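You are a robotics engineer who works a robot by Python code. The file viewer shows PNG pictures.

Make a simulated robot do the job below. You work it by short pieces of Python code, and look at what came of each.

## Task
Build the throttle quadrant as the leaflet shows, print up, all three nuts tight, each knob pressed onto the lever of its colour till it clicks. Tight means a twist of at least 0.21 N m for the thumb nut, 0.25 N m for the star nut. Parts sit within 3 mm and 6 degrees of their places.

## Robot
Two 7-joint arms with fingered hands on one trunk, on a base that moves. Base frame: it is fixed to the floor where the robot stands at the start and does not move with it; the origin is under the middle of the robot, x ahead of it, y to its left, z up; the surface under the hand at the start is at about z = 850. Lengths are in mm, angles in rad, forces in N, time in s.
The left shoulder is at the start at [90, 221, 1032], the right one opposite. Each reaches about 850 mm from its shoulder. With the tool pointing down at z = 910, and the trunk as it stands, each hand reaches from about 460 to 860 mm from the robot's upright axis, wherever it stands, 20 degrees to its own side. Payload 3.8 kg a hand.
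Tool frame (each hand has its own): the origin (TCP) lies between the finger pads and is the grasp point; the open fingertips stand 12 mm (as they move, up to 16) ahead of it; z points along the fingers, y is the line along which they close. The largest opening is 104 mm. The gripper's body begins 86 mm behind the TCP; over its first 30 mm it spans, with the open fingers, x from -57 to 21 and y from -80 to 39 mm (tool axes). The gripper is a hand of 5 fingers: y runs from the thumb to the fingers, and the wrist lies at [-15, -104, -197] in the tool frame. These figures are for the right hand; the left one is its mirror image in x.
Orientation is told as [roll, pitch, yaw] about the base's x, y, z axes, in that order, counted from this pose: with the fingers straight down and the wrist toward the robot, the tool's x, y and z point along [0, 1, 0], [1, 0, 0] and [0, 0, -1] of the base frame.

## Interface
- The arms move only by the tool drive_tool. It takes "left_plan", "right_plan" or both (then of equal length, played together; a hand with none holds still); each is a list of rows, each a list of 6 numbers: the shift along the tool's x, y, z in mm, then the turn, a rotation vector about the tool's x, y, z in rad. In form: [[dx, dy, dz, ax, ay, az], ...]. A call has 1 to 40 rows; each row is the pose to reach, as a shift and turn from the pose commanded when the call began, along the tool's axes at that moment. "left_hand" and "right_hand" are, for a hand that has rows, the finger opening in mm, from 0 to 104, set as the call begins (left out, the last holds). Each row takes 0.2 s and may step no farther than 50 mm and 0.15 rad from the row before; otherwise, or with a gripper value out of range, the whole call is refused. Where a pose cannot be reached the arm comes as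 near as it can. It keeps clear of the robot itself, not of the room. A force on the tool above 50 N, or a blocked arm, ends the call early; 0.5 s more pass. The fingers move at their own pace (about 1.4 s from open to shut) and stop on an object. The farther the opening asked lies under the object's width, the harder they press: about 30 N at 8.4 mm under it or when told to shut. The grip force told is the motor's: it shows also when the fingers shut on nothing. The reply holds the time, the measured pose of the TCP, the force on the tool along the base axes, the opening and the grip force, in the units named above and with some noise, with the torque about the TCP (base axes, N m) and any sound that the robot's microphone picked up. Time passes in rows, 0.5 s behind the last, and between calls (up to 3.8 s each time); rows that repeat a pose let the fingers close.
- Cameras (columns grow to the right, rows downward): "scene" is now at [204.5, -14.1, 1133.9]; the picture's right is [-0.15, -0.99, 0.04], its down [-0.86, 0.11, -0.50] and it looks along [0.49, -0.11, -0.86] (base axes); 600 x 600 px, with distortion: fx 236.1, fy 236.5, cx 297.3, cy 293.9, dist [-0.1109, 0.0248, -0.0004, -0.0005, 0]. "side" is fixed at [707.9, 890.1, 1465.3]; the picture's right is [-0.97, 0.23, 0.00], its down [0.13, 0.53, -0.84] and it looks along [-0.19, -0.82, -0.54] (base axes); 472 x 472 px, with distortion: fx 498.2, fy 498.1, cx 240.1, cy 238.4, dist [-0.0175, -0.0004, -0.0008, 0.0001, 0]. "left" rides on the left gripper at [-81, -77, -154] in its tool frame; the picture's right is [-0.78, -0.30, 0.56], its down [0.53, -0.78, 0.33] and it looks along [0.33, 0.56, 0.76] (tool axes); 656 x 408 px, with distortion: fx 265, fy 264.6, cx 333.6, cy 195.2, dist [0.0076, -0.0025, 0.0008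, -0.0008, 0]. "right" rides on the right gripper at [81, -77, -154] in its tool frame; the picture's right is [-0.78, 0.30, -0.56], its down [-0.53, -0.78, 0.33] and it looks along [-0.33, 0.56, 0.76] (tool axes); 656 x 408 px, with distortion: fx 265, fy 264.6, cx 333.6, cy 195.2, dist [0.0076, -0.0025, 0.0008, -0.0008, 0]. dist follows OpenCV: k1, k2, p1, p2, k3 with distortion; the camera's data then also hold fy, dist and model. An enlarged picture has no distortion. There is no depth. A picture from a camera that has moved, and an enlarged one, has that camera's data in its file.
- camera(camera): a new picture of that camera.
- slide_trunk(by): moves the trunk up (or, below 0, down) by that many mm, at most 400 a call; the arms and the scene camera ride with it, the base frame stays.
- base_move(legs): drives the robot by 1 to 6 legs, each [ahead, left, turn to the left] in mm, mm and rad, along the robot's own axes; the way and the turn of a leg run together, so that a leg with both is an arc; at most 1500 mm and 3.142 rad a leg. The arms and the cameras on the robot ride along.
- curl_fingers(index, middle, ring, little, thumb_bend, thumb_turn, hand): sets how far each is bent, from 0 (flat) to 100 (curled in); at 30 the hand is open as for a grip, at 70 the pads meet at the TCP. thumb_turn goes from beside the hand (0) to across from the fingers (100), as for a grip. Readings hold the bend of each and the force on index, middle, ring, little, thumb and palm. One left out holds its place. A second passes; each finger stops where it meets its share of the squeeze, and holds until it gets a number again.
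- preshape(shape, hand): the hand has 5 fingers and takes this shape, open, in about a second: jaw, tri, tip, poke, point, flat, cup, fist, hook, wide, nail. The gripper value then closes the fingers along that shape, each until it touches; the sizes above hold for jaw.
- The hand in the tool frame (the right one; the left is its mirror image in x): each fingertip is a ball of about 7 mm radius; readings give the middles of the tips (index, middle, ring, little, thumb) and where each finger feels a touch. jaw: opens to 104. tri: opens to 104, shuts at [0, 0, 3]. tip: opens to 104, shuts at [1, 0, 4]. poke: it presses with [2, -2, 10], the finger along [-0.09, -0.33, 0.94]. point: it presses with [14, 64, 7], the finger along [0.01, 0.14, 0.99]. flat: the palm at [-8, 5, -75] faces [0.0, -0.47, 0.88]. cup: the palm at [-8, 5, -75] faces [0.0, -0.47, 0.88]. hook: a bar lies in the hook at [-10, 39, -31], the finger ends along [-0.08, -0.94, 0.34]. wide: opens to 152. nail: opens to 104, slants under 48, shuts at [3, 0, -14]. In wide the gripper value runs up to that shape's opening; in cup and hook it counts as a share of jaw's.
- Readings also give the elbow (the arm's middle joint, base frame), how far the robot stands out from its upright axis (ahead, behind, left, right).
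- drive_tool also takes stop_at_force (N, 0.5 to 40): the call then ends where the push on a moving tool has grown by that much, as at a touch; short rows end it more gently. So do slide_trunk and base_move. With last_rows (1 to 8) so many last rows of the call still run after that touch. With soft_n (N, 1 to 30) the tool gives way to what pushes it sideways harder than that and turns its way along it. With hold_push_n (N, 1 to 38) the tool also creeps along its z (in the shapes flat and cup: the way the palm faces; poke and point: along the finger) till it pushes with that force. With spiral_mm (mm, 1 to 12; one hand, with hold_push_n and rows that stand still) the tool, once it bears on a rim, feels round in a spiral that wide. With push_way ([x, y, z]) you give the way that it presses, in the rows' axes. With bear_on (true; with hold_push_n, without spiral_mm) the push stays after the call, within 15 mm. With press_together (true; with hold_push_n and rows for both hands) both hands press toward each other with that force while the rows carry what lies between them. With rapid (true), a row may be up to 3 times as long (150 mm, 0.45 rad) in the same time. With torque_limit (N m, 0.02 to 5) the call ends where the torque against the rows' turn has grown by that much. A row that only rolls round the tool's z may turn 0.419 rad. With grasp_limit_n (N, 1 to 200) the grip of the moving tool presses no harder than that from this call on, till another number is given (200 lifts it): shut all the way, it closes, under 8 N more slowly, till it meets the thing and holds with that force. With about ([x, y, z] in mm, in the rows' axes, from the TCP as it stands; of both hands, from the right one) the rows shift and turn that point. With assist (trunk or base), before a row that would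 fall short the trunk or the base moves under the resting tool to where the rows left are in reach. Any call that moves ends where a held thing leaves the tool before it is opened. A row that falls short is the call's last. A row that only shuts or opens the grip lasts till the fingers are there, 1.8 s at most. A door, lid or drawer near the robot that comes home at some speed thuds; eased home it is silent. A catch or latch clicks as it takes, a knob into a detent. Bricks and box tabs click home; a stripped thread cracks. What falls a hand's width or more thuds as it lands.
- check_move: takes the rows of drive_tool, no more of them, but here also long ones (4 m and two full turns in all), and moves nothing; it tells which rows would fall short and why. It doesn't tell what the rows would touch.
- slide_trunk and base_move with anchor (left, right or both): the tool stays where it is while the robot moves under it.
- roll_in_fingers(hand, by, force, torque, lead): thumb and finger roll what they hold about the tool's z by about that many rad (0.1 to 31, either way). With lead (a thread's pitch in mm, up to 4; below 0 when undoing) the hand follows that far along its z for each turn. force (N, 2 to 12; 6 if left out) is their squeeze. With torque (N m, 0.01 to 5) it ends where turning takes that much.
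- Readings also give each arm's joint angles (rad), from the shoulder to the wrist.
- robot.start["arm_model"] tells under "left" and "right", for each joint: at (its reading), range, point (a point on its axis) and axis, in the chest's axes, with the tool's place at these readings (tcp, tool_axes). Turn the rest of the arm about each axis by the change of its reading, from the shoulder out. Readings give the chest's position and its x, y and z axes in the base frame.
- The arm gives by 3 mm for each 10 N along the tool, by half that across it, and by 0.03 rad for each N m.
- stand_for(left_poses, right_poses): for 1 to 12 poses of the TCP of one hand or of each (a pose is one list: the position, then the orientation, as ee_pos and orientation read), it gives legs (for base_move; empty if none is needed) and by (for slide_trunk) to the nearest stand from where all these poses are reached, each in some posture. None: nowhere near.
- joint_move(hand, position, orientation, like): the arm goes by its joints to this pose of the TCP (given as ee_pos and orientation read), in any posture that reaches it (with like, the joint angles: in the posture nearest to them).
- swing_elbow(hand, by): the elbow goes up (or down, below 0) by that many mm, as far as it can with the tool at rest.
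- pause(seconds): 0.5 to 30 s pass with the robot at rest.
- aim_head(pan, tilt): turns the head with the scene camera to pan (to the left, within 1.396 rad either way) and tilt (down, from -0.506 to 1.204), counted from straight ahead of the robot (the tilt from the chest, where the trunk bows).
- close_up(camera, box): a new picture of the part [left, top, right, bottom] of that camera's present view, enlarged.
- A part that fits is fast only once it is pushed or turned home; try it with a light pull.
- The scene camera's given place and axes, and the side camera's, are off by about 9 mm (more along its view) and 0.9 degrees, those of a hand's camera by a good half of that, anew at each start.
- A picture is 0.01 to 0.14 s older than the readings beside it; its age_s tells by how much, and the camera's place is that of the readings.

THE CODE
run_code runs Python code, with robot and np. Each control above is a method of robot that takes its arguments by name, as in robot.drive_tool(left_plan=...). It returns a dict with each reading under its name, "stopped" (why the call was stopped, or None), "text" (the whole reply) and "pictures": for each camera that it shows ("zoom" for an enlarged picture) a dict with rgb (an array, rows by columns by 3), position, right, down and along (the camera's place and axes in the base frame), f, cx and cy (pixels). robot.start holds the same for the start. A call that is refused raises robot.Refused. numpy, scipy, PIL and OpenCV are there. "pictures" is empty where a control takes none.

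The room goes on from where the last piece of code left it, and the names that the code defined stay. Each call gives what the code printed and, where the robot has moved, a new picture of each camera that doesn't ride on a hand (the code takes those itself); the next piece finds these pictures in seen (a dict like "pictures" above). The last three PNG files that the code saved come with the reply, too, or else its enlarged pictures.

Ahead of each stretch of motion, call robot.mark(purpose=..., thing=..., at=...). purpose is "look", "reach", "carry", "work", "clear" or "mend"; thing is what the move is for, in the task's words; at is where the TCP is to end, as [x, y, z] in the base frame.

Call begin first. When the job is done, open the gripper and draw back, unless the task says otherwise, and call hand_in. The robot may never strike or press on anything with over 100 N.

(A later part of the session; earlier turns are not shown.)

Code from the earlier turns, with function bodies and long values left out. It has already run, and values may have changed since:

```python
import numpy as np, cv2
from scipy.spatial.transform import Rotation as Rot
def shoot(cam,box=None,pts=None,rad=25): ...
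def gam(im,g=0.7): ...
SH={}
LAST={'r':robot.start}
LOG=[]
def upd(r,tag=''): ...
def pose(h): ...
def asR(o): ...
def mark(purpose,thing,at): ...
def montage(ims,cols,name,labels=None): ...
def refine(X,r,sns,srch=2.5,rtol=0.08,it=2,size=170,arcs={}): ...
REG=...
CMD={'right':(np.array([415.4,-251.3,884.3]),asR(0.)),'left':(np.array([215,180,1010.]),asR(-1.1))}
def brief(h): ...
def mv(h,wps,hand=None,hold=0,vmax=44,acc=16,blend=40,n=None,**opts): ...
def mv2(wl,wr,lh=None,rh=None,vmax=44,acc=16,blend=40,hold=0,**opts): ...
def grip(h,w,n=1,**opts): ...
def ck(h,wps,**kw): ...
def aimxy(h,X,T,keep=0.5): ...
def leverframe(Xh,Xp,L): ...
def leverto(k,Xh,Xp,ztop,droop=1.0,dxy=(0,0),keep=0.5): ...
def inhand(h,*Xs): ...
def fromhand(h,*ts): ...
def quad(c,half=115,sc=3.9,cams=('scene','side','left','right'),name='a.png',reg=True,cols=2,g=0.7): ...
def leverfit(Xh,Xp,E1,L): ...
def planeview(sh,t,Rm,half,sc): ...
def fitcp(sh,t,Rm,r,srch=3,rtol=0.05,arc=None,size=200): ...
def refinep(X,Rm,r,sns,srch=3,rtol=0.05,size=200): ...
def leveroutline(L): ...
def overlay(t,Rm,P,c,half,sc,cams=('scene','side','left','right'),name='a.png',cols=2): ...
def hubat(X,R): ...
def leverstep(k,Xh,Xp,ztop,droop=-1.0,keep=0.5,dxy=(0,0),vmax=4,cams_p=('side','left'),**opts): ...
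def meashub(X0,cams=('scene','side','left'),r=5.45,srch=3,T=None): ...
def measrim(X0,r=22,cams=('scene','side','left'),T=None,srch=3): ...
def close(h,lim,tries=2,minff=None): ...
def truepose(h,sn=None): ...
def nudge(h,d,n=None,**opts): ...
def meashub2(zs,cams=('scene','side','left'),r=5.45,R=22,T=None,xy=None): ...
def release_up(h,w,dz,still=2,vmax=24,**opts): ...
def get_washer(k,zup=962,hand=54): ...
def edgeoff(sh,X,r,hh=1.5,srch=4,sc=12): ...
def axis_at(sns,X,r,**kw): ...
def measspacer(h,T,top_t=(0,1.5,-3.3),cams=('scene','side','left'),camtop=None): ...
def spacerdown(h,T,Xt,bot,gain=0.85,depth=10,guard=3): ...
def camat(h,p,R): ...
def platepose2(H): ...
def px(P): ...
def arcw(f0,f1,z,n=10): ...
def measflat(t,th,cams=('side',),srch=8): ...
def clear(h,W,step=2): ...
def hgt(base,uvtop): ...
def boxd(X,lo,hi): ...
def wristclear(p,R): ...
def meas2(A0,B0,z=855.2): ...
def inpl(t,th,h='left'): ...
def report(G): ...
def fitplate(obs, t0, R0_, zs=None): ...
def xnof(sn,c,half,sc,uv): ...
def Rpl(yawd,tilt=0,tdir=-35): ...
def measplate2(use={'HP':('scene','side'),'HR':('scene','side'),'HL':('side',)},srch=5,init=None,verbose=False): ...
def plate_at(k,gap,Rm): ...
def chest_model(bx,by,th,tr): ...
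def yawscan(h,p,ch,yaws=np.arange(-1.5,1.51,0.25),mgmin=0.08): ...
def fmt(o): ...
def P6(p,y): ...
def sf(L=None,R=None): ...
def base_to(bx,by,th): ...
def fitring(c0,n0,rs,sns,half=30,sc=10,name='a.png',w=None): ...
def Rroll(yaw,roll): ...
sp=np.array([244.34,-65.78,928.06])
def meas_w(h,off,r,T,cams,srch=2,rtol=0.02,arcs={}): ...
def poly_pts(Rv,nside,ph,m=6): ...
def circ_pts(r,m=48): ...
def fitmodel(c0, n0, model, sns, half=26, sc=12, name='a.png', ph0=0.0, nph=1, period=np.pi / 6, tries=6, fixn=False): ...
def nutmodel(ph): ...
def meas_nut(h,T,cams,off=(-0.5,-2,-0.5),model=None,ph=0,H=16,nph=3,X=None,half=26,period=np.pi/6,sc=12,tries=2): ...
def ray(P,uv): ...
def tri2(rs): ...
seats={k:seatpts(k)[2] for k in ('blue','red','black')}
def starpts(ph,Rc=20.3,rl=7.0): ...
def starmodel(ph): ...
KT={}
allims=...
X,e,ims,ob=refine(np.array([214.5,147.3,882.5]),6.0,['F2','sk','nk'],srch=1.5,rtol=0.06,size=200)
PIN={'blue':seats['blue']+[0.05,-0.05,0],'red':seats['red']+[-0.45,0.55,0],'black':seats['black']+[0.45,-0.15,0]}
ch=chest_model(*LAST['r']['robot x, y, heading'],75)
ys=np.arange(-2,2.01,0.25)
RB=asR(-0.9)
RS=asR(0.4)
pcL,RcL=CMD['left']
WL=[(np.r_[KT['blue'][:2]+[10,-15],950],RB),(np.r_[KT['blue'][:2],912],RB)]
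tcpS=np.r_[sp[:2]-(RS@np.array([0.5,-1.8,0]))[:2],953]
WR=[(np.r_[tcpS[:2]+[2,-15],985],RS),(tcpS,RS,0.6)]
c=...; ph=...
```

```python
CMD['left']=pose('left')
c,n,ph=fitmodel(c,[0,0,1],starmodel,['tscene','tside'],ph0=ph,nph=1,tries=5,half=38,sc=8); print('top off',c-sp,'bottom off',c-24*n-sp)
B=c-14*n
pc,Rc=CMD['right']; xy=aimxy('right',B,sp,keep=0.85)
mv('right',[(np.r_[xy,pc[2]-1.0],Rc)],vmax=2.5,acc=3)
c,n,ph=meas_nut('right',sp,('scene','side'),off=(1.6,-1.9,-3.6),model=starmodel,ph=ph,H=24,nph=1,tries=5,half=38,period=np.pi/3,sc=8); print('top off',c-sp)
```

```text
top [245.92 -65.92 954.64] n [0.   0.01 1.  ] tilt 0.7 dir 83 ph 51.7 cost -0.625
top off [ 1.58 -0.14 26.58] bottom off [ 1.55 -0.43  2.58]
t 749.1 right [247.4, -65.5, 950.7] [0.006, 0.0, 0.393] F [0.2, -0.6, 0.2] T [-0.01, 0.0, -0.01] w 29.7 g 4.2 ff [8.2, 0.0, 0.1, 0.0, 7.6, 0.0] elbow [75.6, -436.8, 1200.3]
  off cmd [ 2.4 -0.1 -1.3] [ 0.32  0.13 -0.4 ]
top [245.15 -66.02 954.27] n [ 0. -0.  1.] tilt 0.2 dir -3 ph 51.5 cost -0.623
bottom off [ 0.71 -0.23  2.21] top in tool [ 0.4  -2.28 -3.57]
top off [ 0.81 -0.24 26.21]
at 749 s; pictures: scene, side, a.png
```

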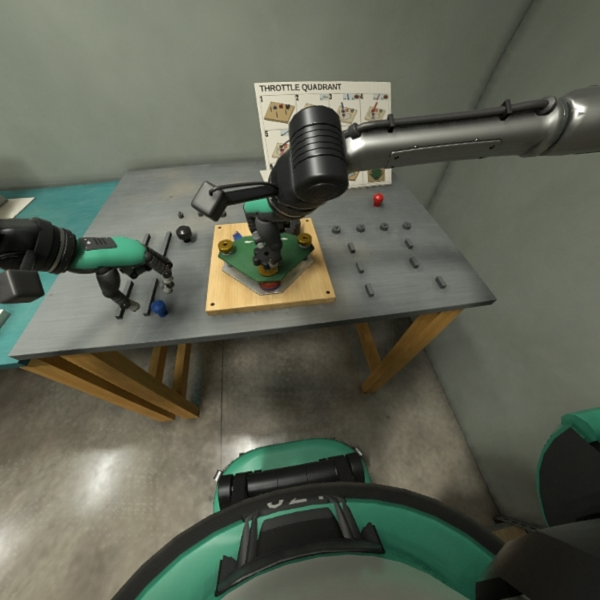

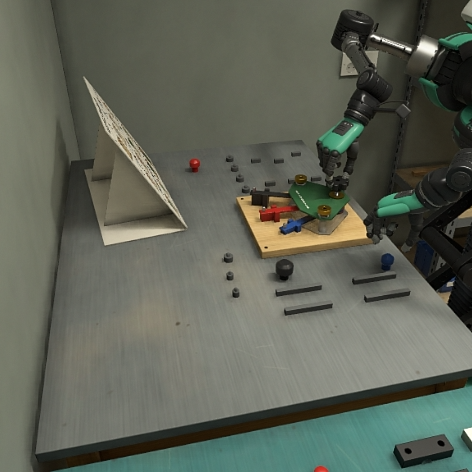

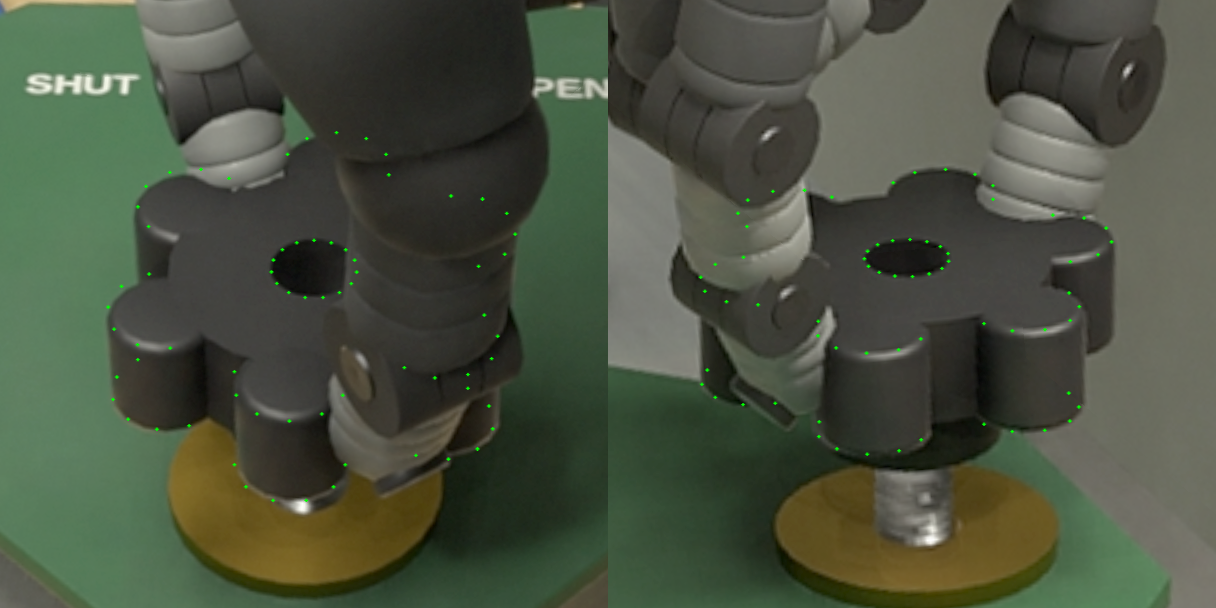

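```python
pc,Rc=CMD['right']
d=np.array([-0.4,0.2,0])
r=mv('right',[(pc+d+[0,0,-1.5],Rc,0.6),(pc+d+[0,0,-7.6],Rc)],vmax=2.0,acc=2,blend=0.5,stop_at_force=3)
c,n,ph=meas_nut('right',sp,('scene','side'),off=(0.4,-2.2,-3.6),model=starmodel,ph=ph,H=24,nph=1,tries=4,half=38,period=np.pi/3,sc=8); print('top off',c-sp)
for a in (1.0,1.45):
    rows=[[0,0,0,0,0,a*i/5] for i in range(1,6)]
    print(a,robot.check_move(right_plan=rows)['text'].split('\n')[0][:300])
```

```text
t 750.8 right [248.1, -63.4, 943.4] [0.004, -0.001, 0.393] F [0.0, -1.1, -1.3] T [0.02, -0.02, -0.02] w 30.4 g 4.6 ff [9.4, 0.0, 0.0, 0.0, 9.1, 0.0] elbow [77.0, -431.5, 1198.2]
  off cmd [ 3.5  1.8 -1. ] [ 0.23  0.04 -0.4 ]
top [244.37 -65.72 946.58] n [ 0. -0.  1.] tilt 0.1 dir -69 ph 52.9 cost -0.605
bottom off [ 0.    0.12 -5.48] top in tool [-0.7  -4.33 -3.18]
top off [ 0.03  0.06 18.52]
1.0 every row is in reach
1.45 every row is in reach
at 751 s; pictures: scene, side, a.png
```

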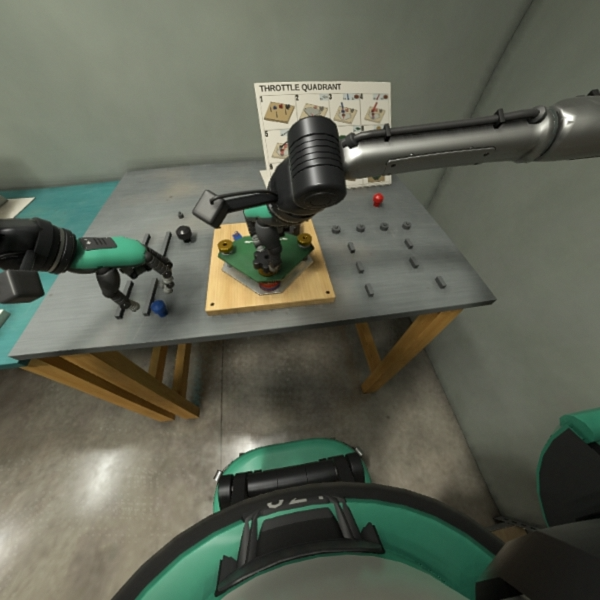

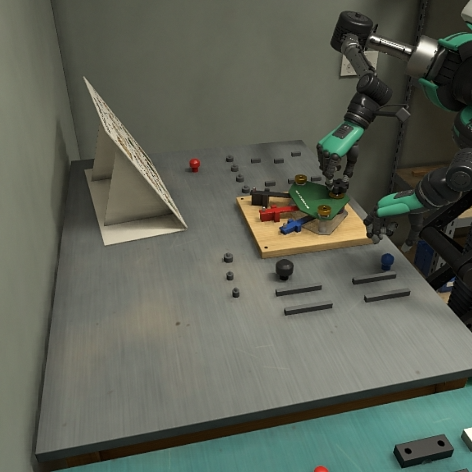

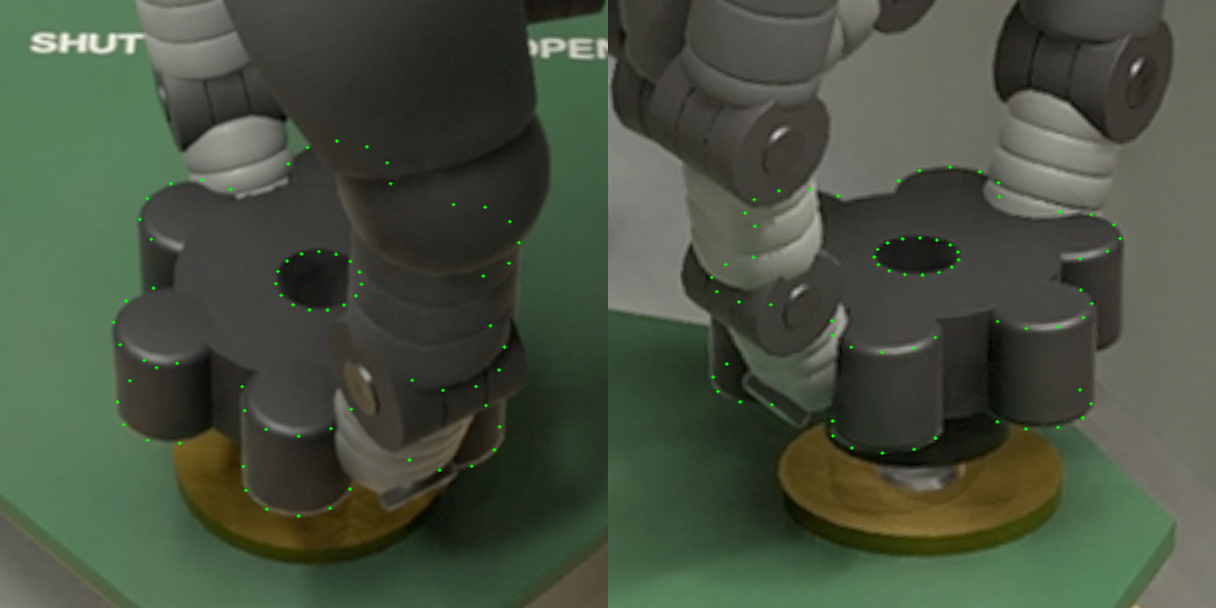

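```python
mark('work','star nut',[245,-66,938])
ss=[0,0,0.08,0.22,0.4,0.6,0.78,0.92,1.0]
rows=[[0,0,0,0,0,1.44*s] for s in ss]
r=upd(robot.drive_tool(right_plan=rows,hold_push_n=3,torque_limit=0.2,about=[0,-2.6,0])); brief('right'); CMD['right']=pose('right')
print(r['right_fingertips'],r['right_joint angles'])
c,n,ph=meas_nut('right',sp,('scene','side'),X=np.r_[sp[:2],946.2],model=starmodel,ph=ph-1.44,H=24,nph=1,tries=4,half=38,period=np.pi/3,sc=8); print('top off',c-sp)
```

```text
t 753.1 right [247.9, -66.4, 943.9] [0.005, 0.0, -1.042] F [1.5, -2.3, 2.3] T [-0.06, -0.03, 0.03] w 27.3 g 9.9 ff [18.7, 0.0, 0.0, 0.0, 15.0, 0.0] elbow [124.8, -304.2, 1187.5]
[[0.2, 18.5, 4.1], [-9.3, -1.6, -59.0], [-25.2, -5.6, -64.7], [-36.7, -4.8, -70.2], [-1.4, -23.8, 2.8]] [1.976, 0.171, -1.745, 1.689, 1.403, -1.937, 2.487]
top [244.15 -65.96 946.32] n [ 0.   -0.02  1.  ] tilt 1.2 dir -83 ph -27.1 cost -0.609
bottom off [-0.25  0.3  -5.73] top in tool [-3.   -2.27 -2.44]
top off [-0.19 -0.18 18.26]
at 753 s; pictures: scene, side, a.png
```

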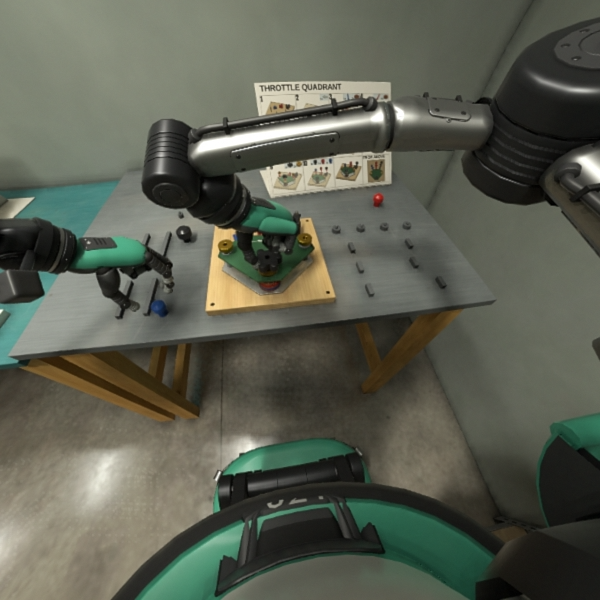

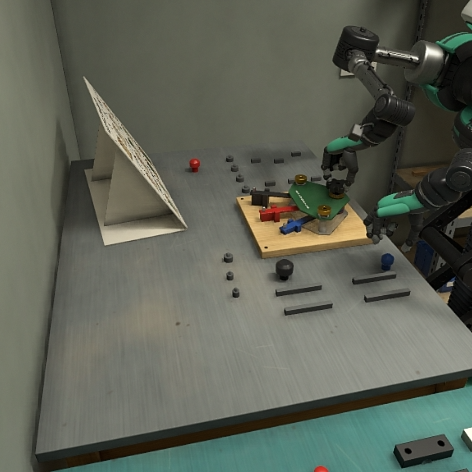

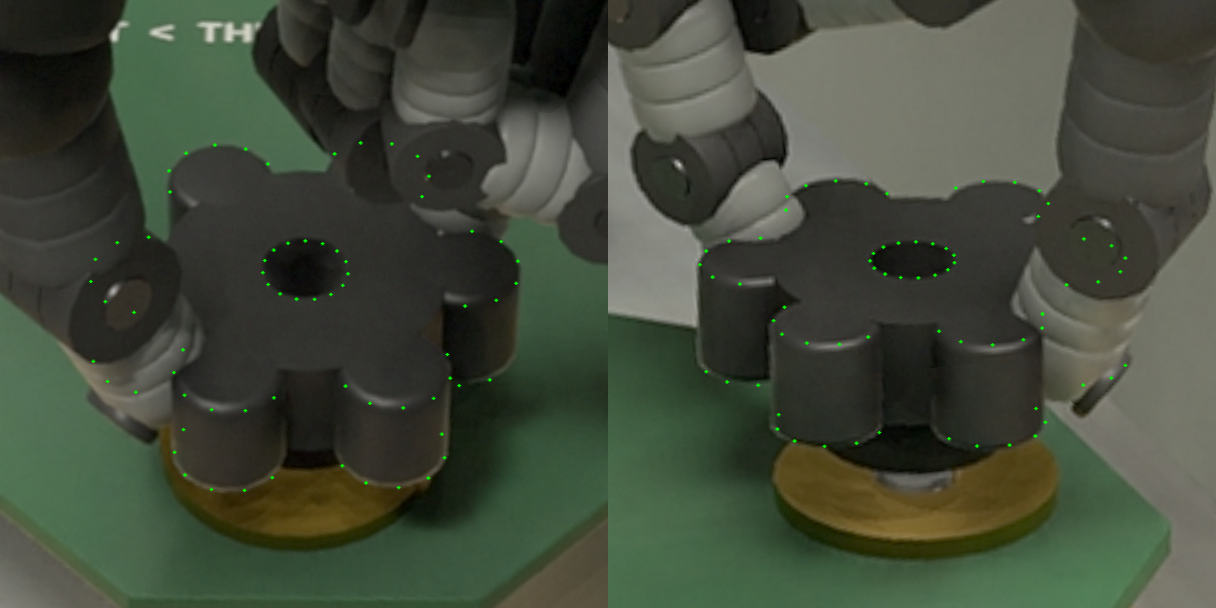

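```python
print([j['range'] for j in robot.start['arm_model']['right']['joints']] if 'joints' in robot.start['arm_model']['right'] else robot.start['arm_model']['right'].keys())
EASE=np.array([0.07,0.22,0.41,0.60,0.79,0.94,1.0])
def yawof(h): return LAST['r'][h+'_orientation'][2]
def swing_back(yaw,ztop,h='right',w=66):
    pc,Rc=CMD[h]; Rt=asR(yaw); tcp=np.r_[sp[:2]-(Rt@np.array([0,-0.8,0]))[:2],ztop-3.3]
    dp=Rc.T@(tcp-pc); dr=Rot.from_matrix(Rc.T@Rt).as_rotvec()
    rows=[[0.]*6]+[list(np.r_[dp*s,dr*s]) for s in EASE]
    r=upd(robot.drive_tool(**{h+'_plan':rows,h+'_hand':float(w)})); 
    pn=pc+Rc@dp; pm,Rm=pose(h); CMD[h]=(pn,Rt) if np.linalg.norm(pm-pn)<2.5 and not r.get('stopped') else (pm,Rm)
    print(' back t',r['t'],'star in tool',(Rm.T@(np.r_[sp[:2],ztop]-pm)).round(1),'yaw',yawof(h),'F',r[h+'_ft_force'],'ff',r[h+'_finger forces'][0],r[h+'_finger forces'][4],'q',r[h+'_joint angles'],r.get('stopped') or '')
    return r
def turn(a,h='right',w=33,tl=0.12,lead=1.5):
    pc,Rc=CMD[h]; y0=yawof(h)
    rows=[[0.]*6]+[[0,0,lead*a*s/6.283,0,0,a*s] for s in EASE]
    r=upd(robot.drive_tool(**{h+'_plan':rows,h+'_hand':float(w)},torque_limit=tl,about=[0,-0.8,0]))
    pm,Rm=pose(h); Rn=Rc@Rot.from_rotvec([0,0,a]).as_matrix(); pn=pc+Rc@np.array([0,-0.8,lead*a/6.283])-Rn@np.array([0,-0.8,0])
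    CMD[h]=(pn,Rn) if np.linalg.norm(pm-pn)<4 and not r.get('stopped') else (pm,Rm)
    print(' turn t',r['t'],'tcp',pm,'turned %.2f'%(y0-yawof(h)),'F',r[h+'_ft_force'],'T',r[h+'_wrist_torque'][2],'w',r[h+'_gripper_width'],'ff',r[h+'_finger forces'][0],r[h+'_finger forces'][4],'q',r[h+'_joint angles'],r.get('stopped') or '')
    for l in r['text'].split('\n'):
        if 'sound' in l or 'heard' in l or 'crack' in l: print('  >',l)
    return r
def star_now(z,phg,nph=1):
    c,n,ph=meas_nut('right',sp,('scene','side'),X=np.r_[sp[:2],z],model=starmodel,ph=phg,H=24,nph=nph,tries=3 if nph==1 else 1,half=38,period=np.pi/3,sc=8); return c,ph
swing_back(ph+np.pi/6+np.pi/3,946.3)
r=turn(1.95)
c,ph=star_now(945.9,ph-1.95)
```

```text
dict_keys(['at', 'range', 'point', 'axis', 'slides', 'tcp', 'tool_axes'])
 back t 756.3 star in tool [-1.5  1.9 -5.2] yaw 1.1 F [-0.3, -0.4, -0.2] ff 0.1 0.0 q [1.937, 0.744, -1.752, 1.974, 1.604, -0.836, 0.152] 
 turn t 759.2 tcp [245.3 -67.4 939.9] turned 1.95 F [3.1, 2.9, -1.2] T 0.0 w 35.2 ff 12.4 9.2 q [2.086, 0.197, -1.843, 1.784, 1.421, -1.784, 2.368] 
top [244.33 -65.72 945.78] n [ 0. -0.  1.] tilt 0.2 dir -35 ph -139.2 cost -0.628
bottom off [-0.08  0.11 -6.28] top in tool [ 0.35 -1.91 -5.88]
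at 759 s; pictures: scene, side, a.png
```

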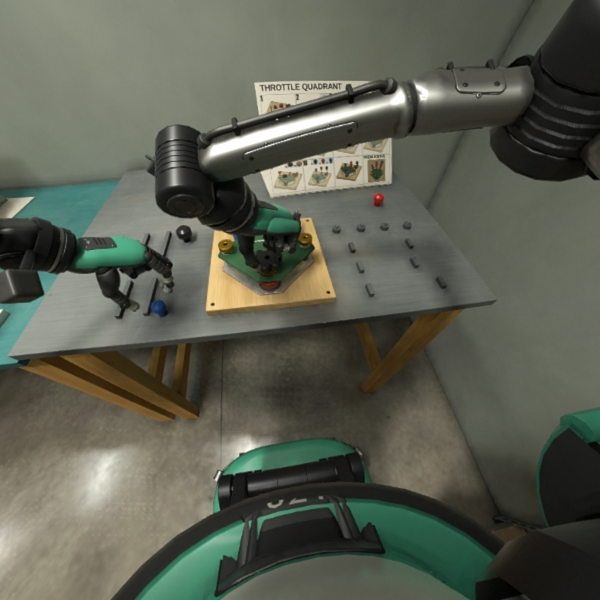

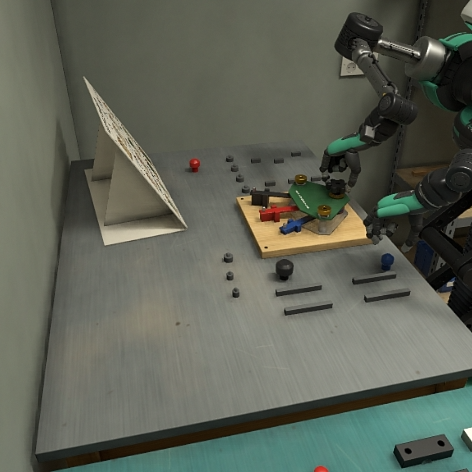

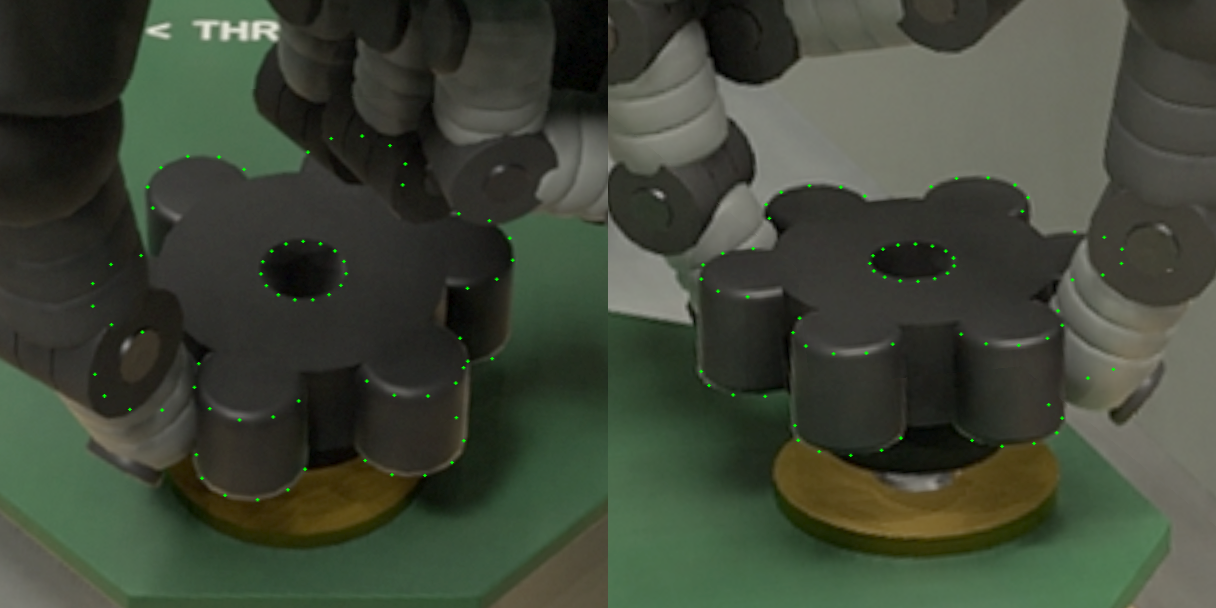

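```python
print(robot.start['arm_model']['right']['range'], LAST['r']['right_elbow'])
zt=c[2]
def valley_near(ph,y): 
    k=np.round((y-ph-np.pi/6)/(np.pi/3)); return ph+np.pi/6+k*np.pi/3
for i in range(4):
    yv=valley_near(ph,1.25)
    r=swing_back(yv,zt+0.6)
    if r.get('stopped'): break
    y0=yawof('right'); r=turn(2.094); a=y0-yawof('right'); ph-=a; zt-=1.5*a/6.283
    if r.get('stopped'): break
c,ph=star_now(zt,ph); print(zt,LAST['r']['right_elbow'])
```

```text
[[-1.15192, 2.96706], [-0.40143, 2.56563], [-2.56563, 2.56563], [0.03491, 2.51327], [-2.86234, 2.86234], [-2.00713, 2.00713], [-3.00197, 3.00197]] [114.5, -313.1, 1213.5]
 back t 763.3 star in tool [ 0.2 -1.5 -4.6] yaw 1.238 F [0.0, -0.8, -0.7] ff 0.0 0.0 q [2.002, 0.721, -1.808, 1.92, 1.791, -0.799, -0.096] 
 turn t 766.3 tcp [245.9 -66.  941.4] turned 2.09 F [-0.8, -2.7, -0.3] T 0.03 w 34.2 ff 10.1 7.5 q [2.107, 0.188, -1.861, 1.78, 1.433, -1.765, 2.375] 
 back t 769.4 star in tool [ 1.9 -2.7 -4.6] yaw 1.241 F [0.7, 0.1, 1.0] ff 0.0 0.0 q [1.997, 0.719, -1.82, 1.918, 1.785, -0.784, -0.105] 
 turn t 772.1 tcp [246.5 -66.4 941.2] turned 2.10 F [-2.2, -1.0, -0.1] T 0.07 w 33.4 ff 7.9 7.7 q [2.112, 0.178, -1.883, 1.773, 1.442, -1.744, 2.384] 
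 back t 775.4 star in tool [-1.5 -1.  -2.7] yaw 1.223 F [-0.2, 0.5, 1.0] ff 0.1 0.0 q [2.047, 0.712, -1.857, 1.927, 1.805, -0.777, -0.077] 
 turn t 778.1 tcp [244.  -65.5 943.1] turned 2.10 F [1.9, 0.5, -0.9] T 0.01 w 33.8 ff 7.6 4.6 q [2.175, 0.161, -1.911, 1.77, 1.51, -1.726, 2.386] 
 back t 781.2 star in tool [-1.5 -0.5 -2.3] yaw 1.219 F [-0.1, -0.6, -0.1] ff 0.0 0.0 q [2.021, 0.712, -1.857, 1.922, 1.791, -0.768, -0.075] 
 turn t 784.2 tcp [244.6 -66.8 940.3] turned 2.10 F [3.7, 1.9, -0.2] T 0.04 w 35.9 ff 13.3 8.8 q [2.117, 0.169, -1.897, 1.763, 1.468, -1.74, 2.388] 
top [244.27 -65.79 943.75] n [ 0. -0.  1.] tilt 0.2 dir -35 ph -619.9 cost -0.629
bottom off [-0.12  0.03 -8.31] top in tool [ 0.37 -0.99 -3.45]
943.7783423001543 [111.3, -307.3, 1227.9]
at 784 s; pictures: scene, side, a.png
```

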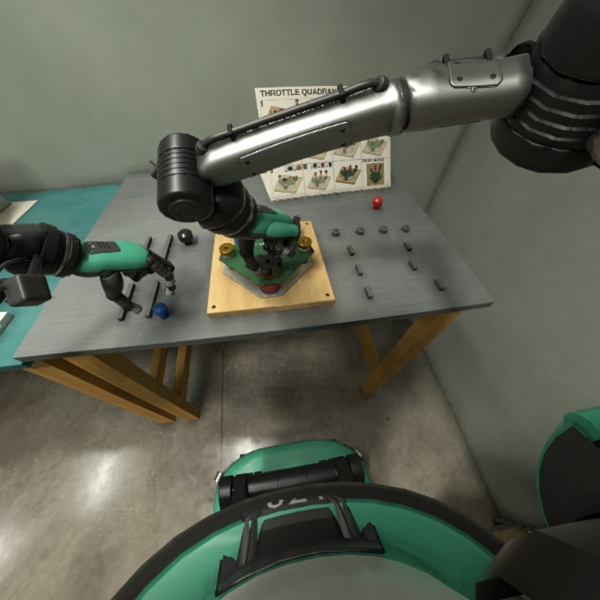

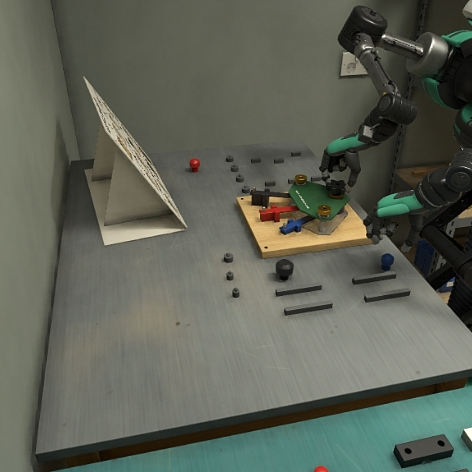

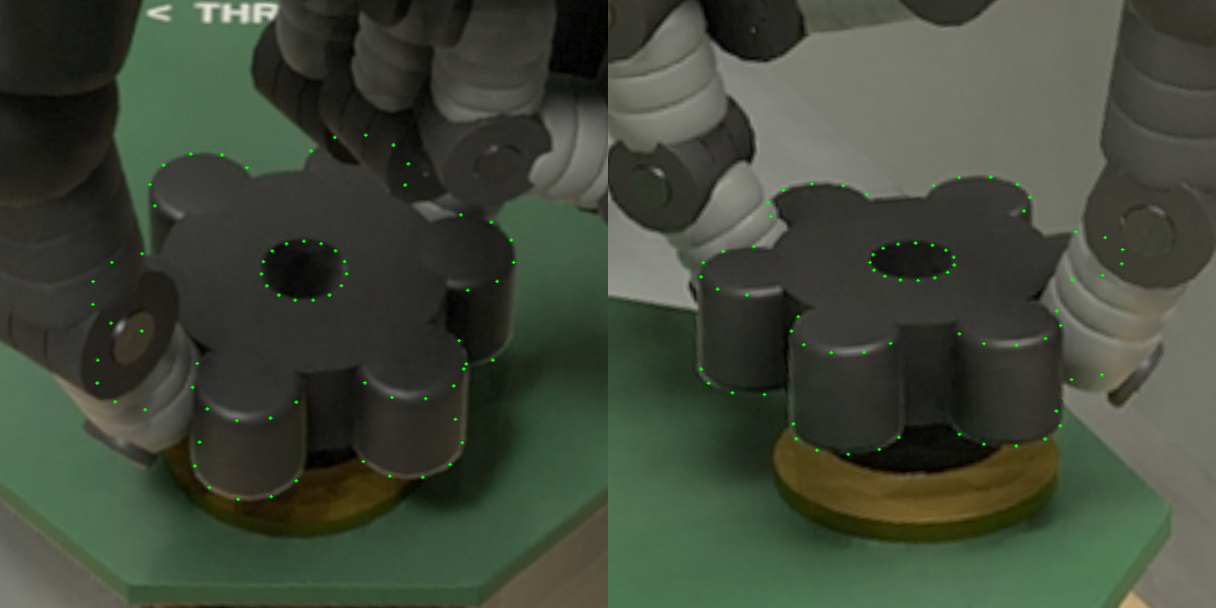

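```python
zt=c[2]
for i in range(5):
    yv=valley_near(ph,1.25)
    r=swing_back(yv,zt+0.4)
    if r.get('stopped'): break
    y0=yawof('right'); r=turn(2.094); a=y0-yawof('right'); ph-=a; zt-=1.5*a/6.283
    if r.get('stopped') or r['right_wrist_torque'][2]>0.11: break
c,ph=star_now(zt,ph); print(zt,LAST['r']['right_elbow'],LAST['r']['left_ee_pos'],LAST['r']['trunk travel left (down, up)'])
```

```text
back t 787.3 star in tool [-0.3 -1.4 -3.6] yaw 1.217 F [-0.1, -0.3, 0.0] ff 0.1 0.0 q [2.004, 0.707, -1.864, 1.916, 1.773, -0.759, -0.072] 
 turn t 790.2 tcp [244.5 -66.7 941.5] turned 2.09 F [3.7, 0.8, 0.9] T 0.05 w 35.2 ff 13.7 8.2 q [2.091, 0.173, -1.887, 1.765, 1.442, -1.752, 2.396] 
 back t 793.8 star in tool [-0.9 -2.  -2.3] yaw 1.222 F [-0.6, -0.4, 0.2] ff 0.1 0.0 q [2.019, 0.71, -1.862, 1.922, 1.787, -0.763, -0.075] 
 turn t 796.5 tcp [244.3 -66.5 941. ] turned 2.10 F [2.4, 2.2, 0.7] T 0.02 w 35.0 ff 10.3 6.7 q [2.108, 0.166, -1.906, 1.759, 1.461, -1.731, 2.391] 
 back t 799.7 star in tool [ 0.  -0.7 -3. ] yaw 1.21 F [1.0, -0.9, 0.3] ff 0.0 0.0 q [2.035, 0.7, -1.89, 1.918, 1.792, -0.744, -0.066] 
 turn t 802.7 tcp [244.2 -66.4 939.6] turned 2.09 F [1.8, 3.6, -1.1] T 0.03 w 35.7 ff 12.0 9.2 q [2.143, 0.152, -1.932, 1.756, 1.497, -1.707, 2.396] 
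 back t 805.8 star in tool [-0.3  0.2 -2.5] yaw 1.215 F [-1.0, 0.1, 0.0] ff 0.0 0.0 q [2.07, 0.695, -1.923, 1.922, 1.819, -0.724, -0.077] 
 turn t 808.8 tcp [245.1 -66.7 937.4] turned 2.10 F [2.5, 1.6, 1.8] T 0.01 w 35.3 ff 13.5 9.2 q [2.103, 0.162, -1.906, 1.756, 1.461, -1.737, 2.398] 
 back t 811.6 star in tool [-1.6 -0.8 -3.3] yaw 1.209 F [-0.6, -0.2, -0.1] ff 0.0 0.1 q [2.023, 0.705, -1.887, 1.923, 1.777, -0.742, -0.058] 
 turn t 814.5 tcp [243.7 -65.8 938.8] turned 2.10 F [3.2, 2.1, 0.4] T 0.05 w 36.0 ff 10.6 7.0 q [2.15, 0.15, -1.932, 1.758, 1.503, -1.709, 2.403] 
top [244.25 -66.   941.13] n [ 0. -0.  1.] tilt 0.1 dir -18 ph -1220.9 cost -0.614
bottom off [ -0.15  -0.2  -10.93] top in tool [ 0.28  0.51 -2.33]
941.2465059581228 [107.8, -298.8, 1235.8] [213.8, 146.8, 913.6] [-210.0, 246.0]
at 814 s; pictures: scene, side, a.png
```

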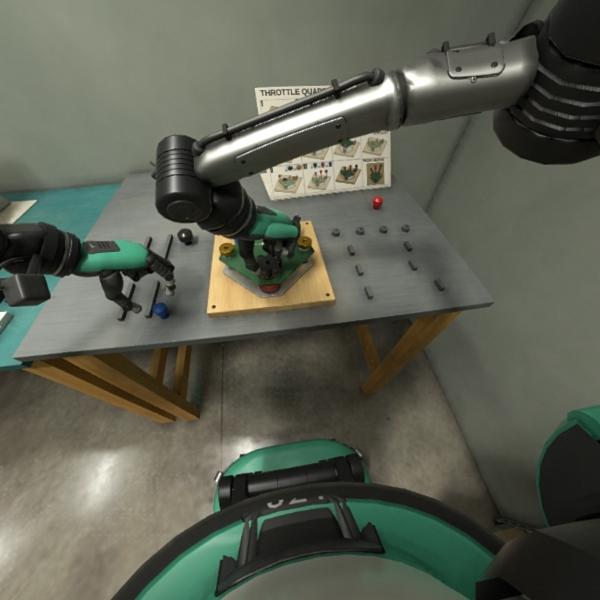

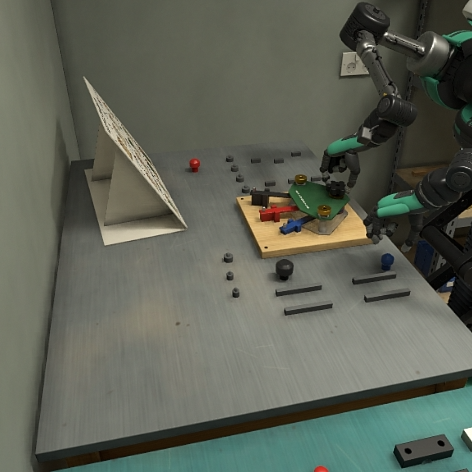

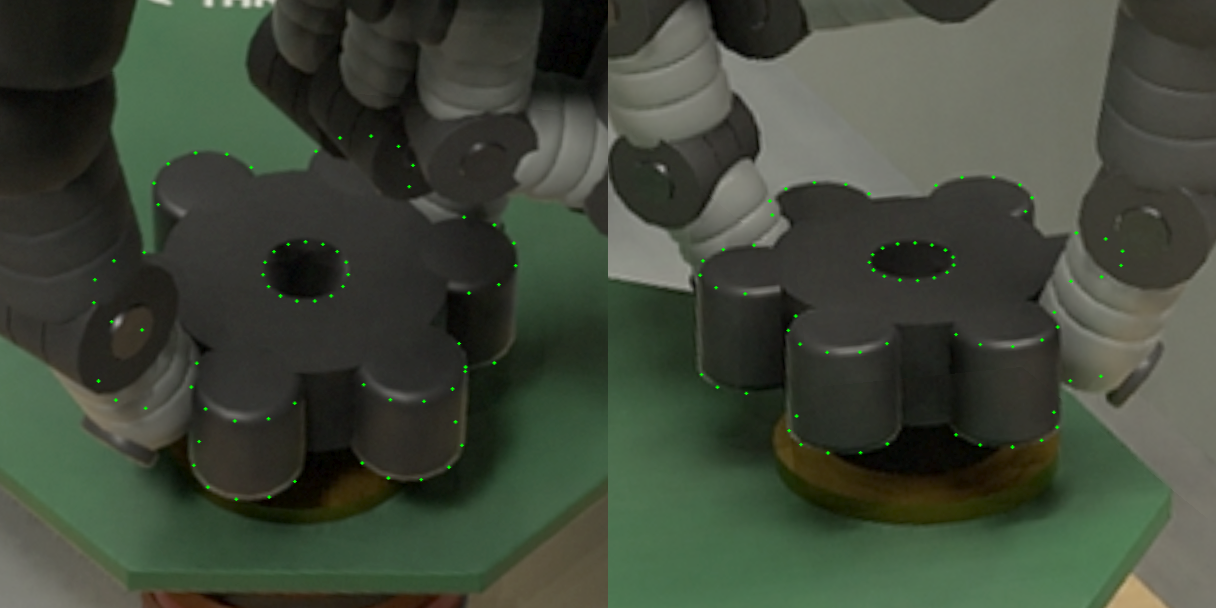

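```python
zt=c[2]
r=swing_back(valley_near(ph,1.25),zt)
r=grip('right',0,n=1,grasp_limit_n=16)
T0=r['right_wrist_torque'][2]; y0=yawof('right')
rows=[[0,0,1.5*0.07*i/6.283,0,0,0.07*i] for i in range(1,30)]
r=upd(robot.drive_tool(right_plan=rows,torque_limit=0.36-min(max(T0,-0.02),0.02),about=[0,-1,0])); brief('right'); CMD['right']=pose('right')
a=y0-yawof('right'); print('turned',a,r['right_fingertips'],r.get('right_touch'))
ph_prev=ph
c,ph=star_now(941,ph-a); print('nut turned',np.degrees(ph_prev-ph))
```

```text
back t 817.6 star in tool [-0.8 -0.6 -1.4] yaw 1.199 F [-0.1, 0.4, -0.3] ff 0.1 0.1 q [2.068, 0.702, -1.923, 1.934, 1.794, -0.719, -0.044] 
t 819.5 right [243.8, -66.6, 937.7] [0.004, 0.003, 1.194] F [0.81, 0.02, 0.13] T [0.03, -0.02, -0.06] w 34.3 g 16.0 ff [13.9, 0.0, 0.0, 0.1, 11.7, 0.1] elbow [66.9, -453.8, 1195.1]
  off cmd [-0.8 -1.6 -0.1] [-0.08  0.28 -0.71]
   tips [[-1.3, 22.7, 3.9], [-7.3, -3.1, -52.2], [-24.1, -7.0, -58.7], [-34.8, -8.1, -65.5], [-0.8, -23.5, 2.5]] touch [[0.1, 21.8, 3.6], None, None, None, [-0.7, -20.9, 3.6]]
t 825.8 right [243.5, -65.8, 938.0] [-0.009, 0.0, -0.83] F [3.5, 0.8, 0.9] T [0.01, -0.02, 0.03] w 36.0 g 13.5 ff [13.0, 0.0, 0.0, 0.0, 8.7, 0.0] elbow [102.8, -303.3, 1252.1]
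turned 2.024 [[1.3, 22.8, 3.4], [-7.5, -1.9, -58.8], [-24.8, -4.2, -66.6], [-37.2, -5.0, -69.8], [0.6, -24.1, 2.3]] [[-0.2, 20.9, 4.0], None, None, None, [1.7, -21.5, 3.3]]
top [244.25 -65.81 940.7 ] n [-0. -0.  1.] tilt 0.1 dir -94 ph -1337.7 cost -0.627
bottom off [ -0.09  -0.   -11.36] top in tool [ 0.52  0.52 -2.71]
nut turned 116.85682632486784
at 826 s; pictures: scene, side, a.png
```

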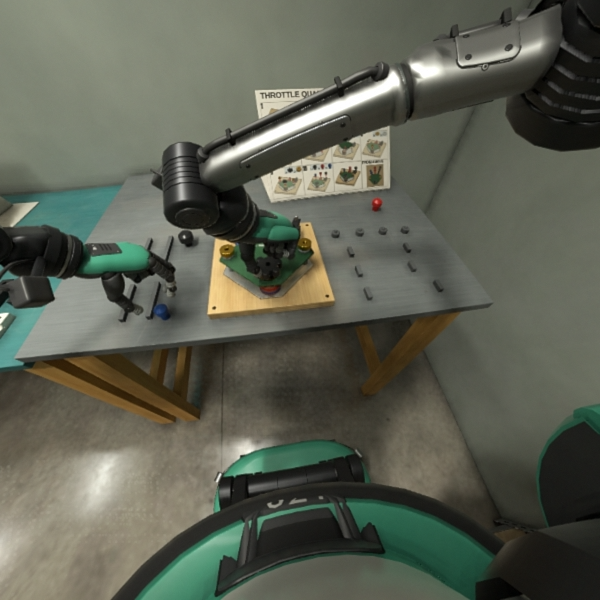

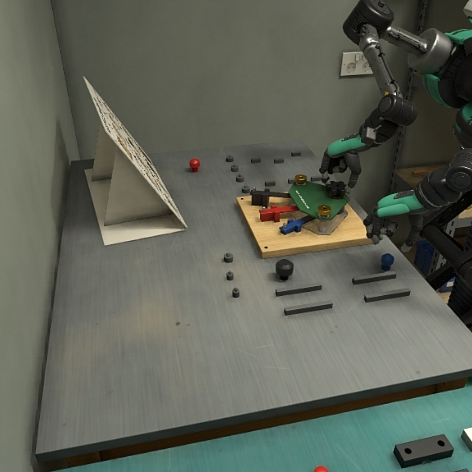

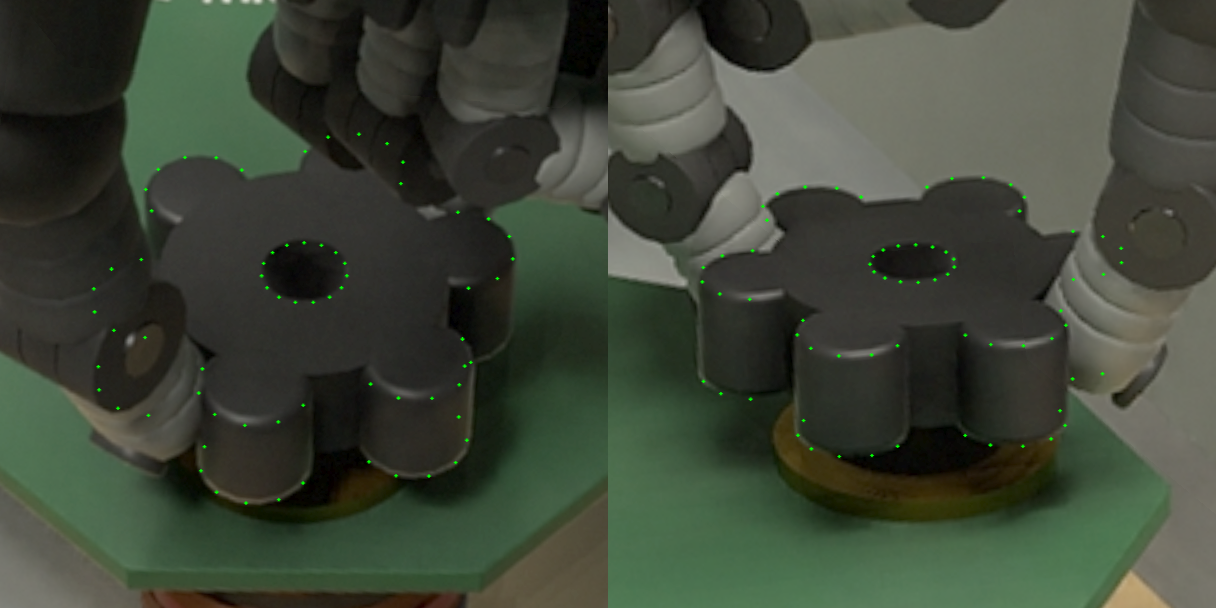

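```python
known=('t:','left_','right_','trunk travel','robot x','stands out','chest ','head pan','left joints allow','right joints allow')
for nm,rr in LOG[-30:]:
    ex=[l for l in rr['text'].split('\n') if l.strip() and not l.startswith(known)]
    if ex: print(rr['t'],ex)
cw=np.r_[sp[:2],917.1]
SH['tright']=shoot('right',pts=[cw],rad=30); SH['tleft']=shoot('left',pts=[cw],rad=30)
ims=[]
for sn in('tscene','tside','tleft'):
    im,topx,_=SH[sn].facing(cw,24,13); im=gam(im,0.5).copy()
    a=np.linspace(0,2*np.pi,36,endpoint=False)
    for z,rr in ((0,18),(-3,18),(0,11)):
        for u in topx(cw+np.c_[rr*np.cos(a),rr*np.sin(a),np.full(36,z)]): cv2.circle(im,(int(u[0]*16),int(u[1]*16)),14,(0,255,0),-1,cv2.LINE_AA,4)
    ims.append(im)
montage(ims,3,'a.png')
```

```text
at 826 s; pictures: a.png
```

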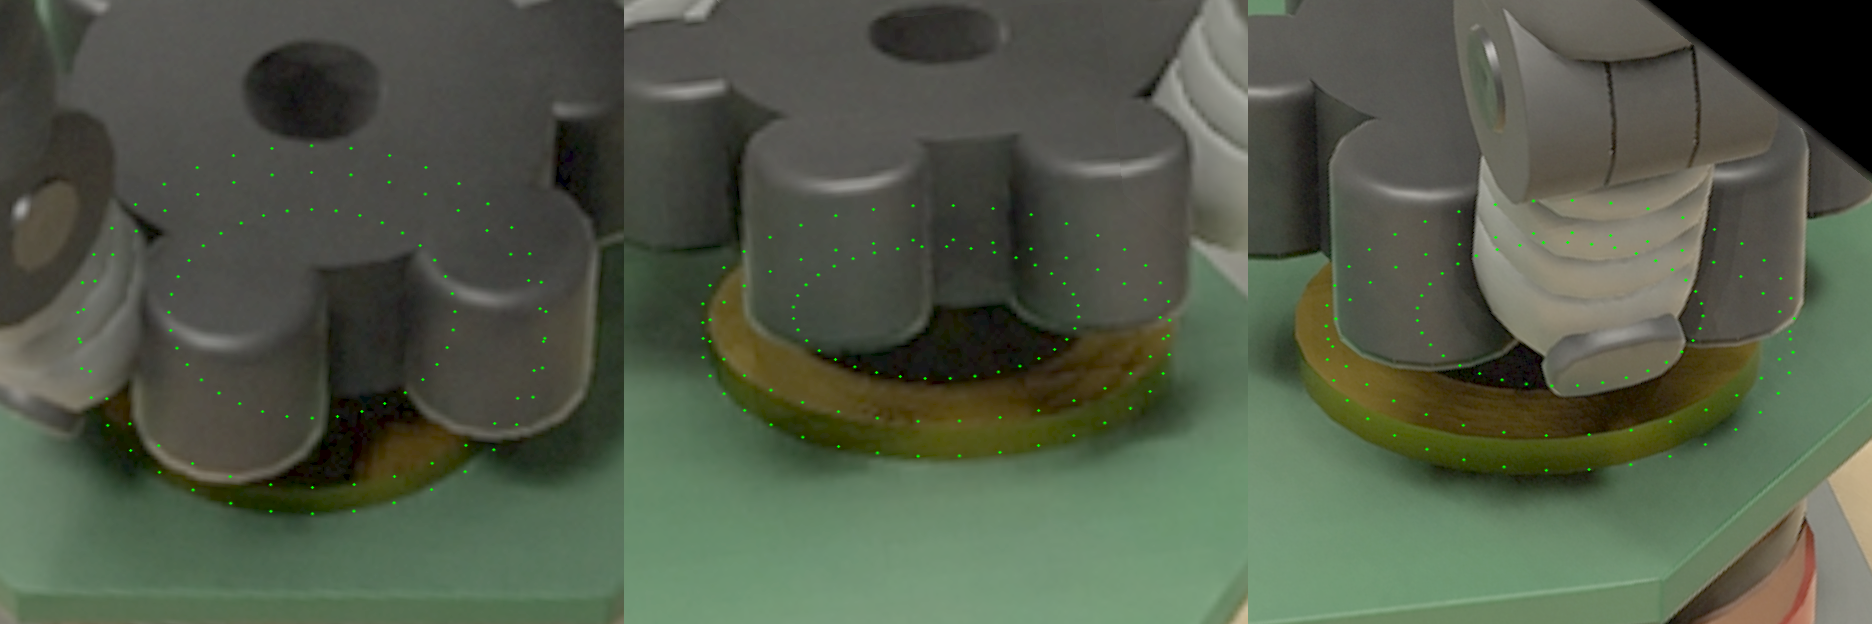

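```python
def slow_stroke(zt,ph,tl=0.36):
    r=swing_back(valley_near(ph,1.25),zt)
    r=grip('right',0,n=1,grasp_limit_n=16)
    T0=r['right_wrist_torque'][2]; y0=yawof('right')
    rows=[[0,0,1.5*0.07*i/6.283,0,0,0.07*i] for i in range(1,31)]
    r=upd(robot.drive_tool(right_plan=rows,torque_limit=tl-min(max(T0,-0.02),0.02),about=[0,-1,0])); brief('right'); CMD['right']=pose('right')
    a=y0-yawof('right'); print('turned',a,r['right_fingertips'],r.get('right_touch'))
    c,ph2=star_now(zt-0.2,ph-a); print('nut turned',np.degrees(ph-ph2)); return c,ph2
c,ph=slow_stroke(c[2],ph)
```

```text
back t 829.1 star in tool [-0.7 -0.1 -2.6] yaw 1.262 F [-0.1, -0.7, -0.9] ff 0.0 0.0 q [2.044, 0.707, -1.899, 1.911, 1.854, -0.735, -0.164] 
t 831.4 right [244.7, -65.2, 936.2] [0.0, -0.002, 1.26] F [0.37, -0.02, 0.12] T [0.04, -0.01, -0.04] w 35.8 g 7.0 ff [6.2, 0.1, 0.0, 0.0, 6.2, 0.0] elbow [68.2, -454.8, 1189.4]
  off cmd [ 0.1 -0.2 -1.2] [ 0.11 -0.03 -0.07]
   tips [[0.3, 25.0, 4.0], [-8.4, -3.9, -52.2], [-24.6, -7.2, -59.8], [-36.7, -8.1, -66.2], [0.2, -25.1, 3.2]] touch [[1.1, 21.5, 3.9], None, None, None, [0.5, -20.2, 3.0]]
t 837.8 right [245.5, -66.9, 936.3] [0.001, -0.002, -0.833] F [2.6, 5.0, -0.1] T [-0.01, -0.02, 0.21] w 34.0 g 16.0 ff [22.5, 0.1, 0.0, 0.1, 18.5, 0.1] elbow [106.0, -306.1, 1239.9]
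turned 2.093 [[2.5, 21.6, 4.0], [-8.3, -3.0, -58.8], [-25.1, -3.2, -66.2], [-35.9, -5.3, -71.6], [-2.8, -24.0, 3.0]] [[0.0, 19.4, 3.6], None, None, None, [-2.0, -21.7, 3.1]]
top [244.25 -66.1  940.15] n [ 0. -0.  1.] tilt 0.2 dir -48 ph -1449.1 cost -0.596
bottom off [ -0.15  -0.25 -11.91] top in tool [-0.38 -1.43 -3.85]
nut turned 111.31904667572603
at 838 s; pictures: scene, side, a.png
```

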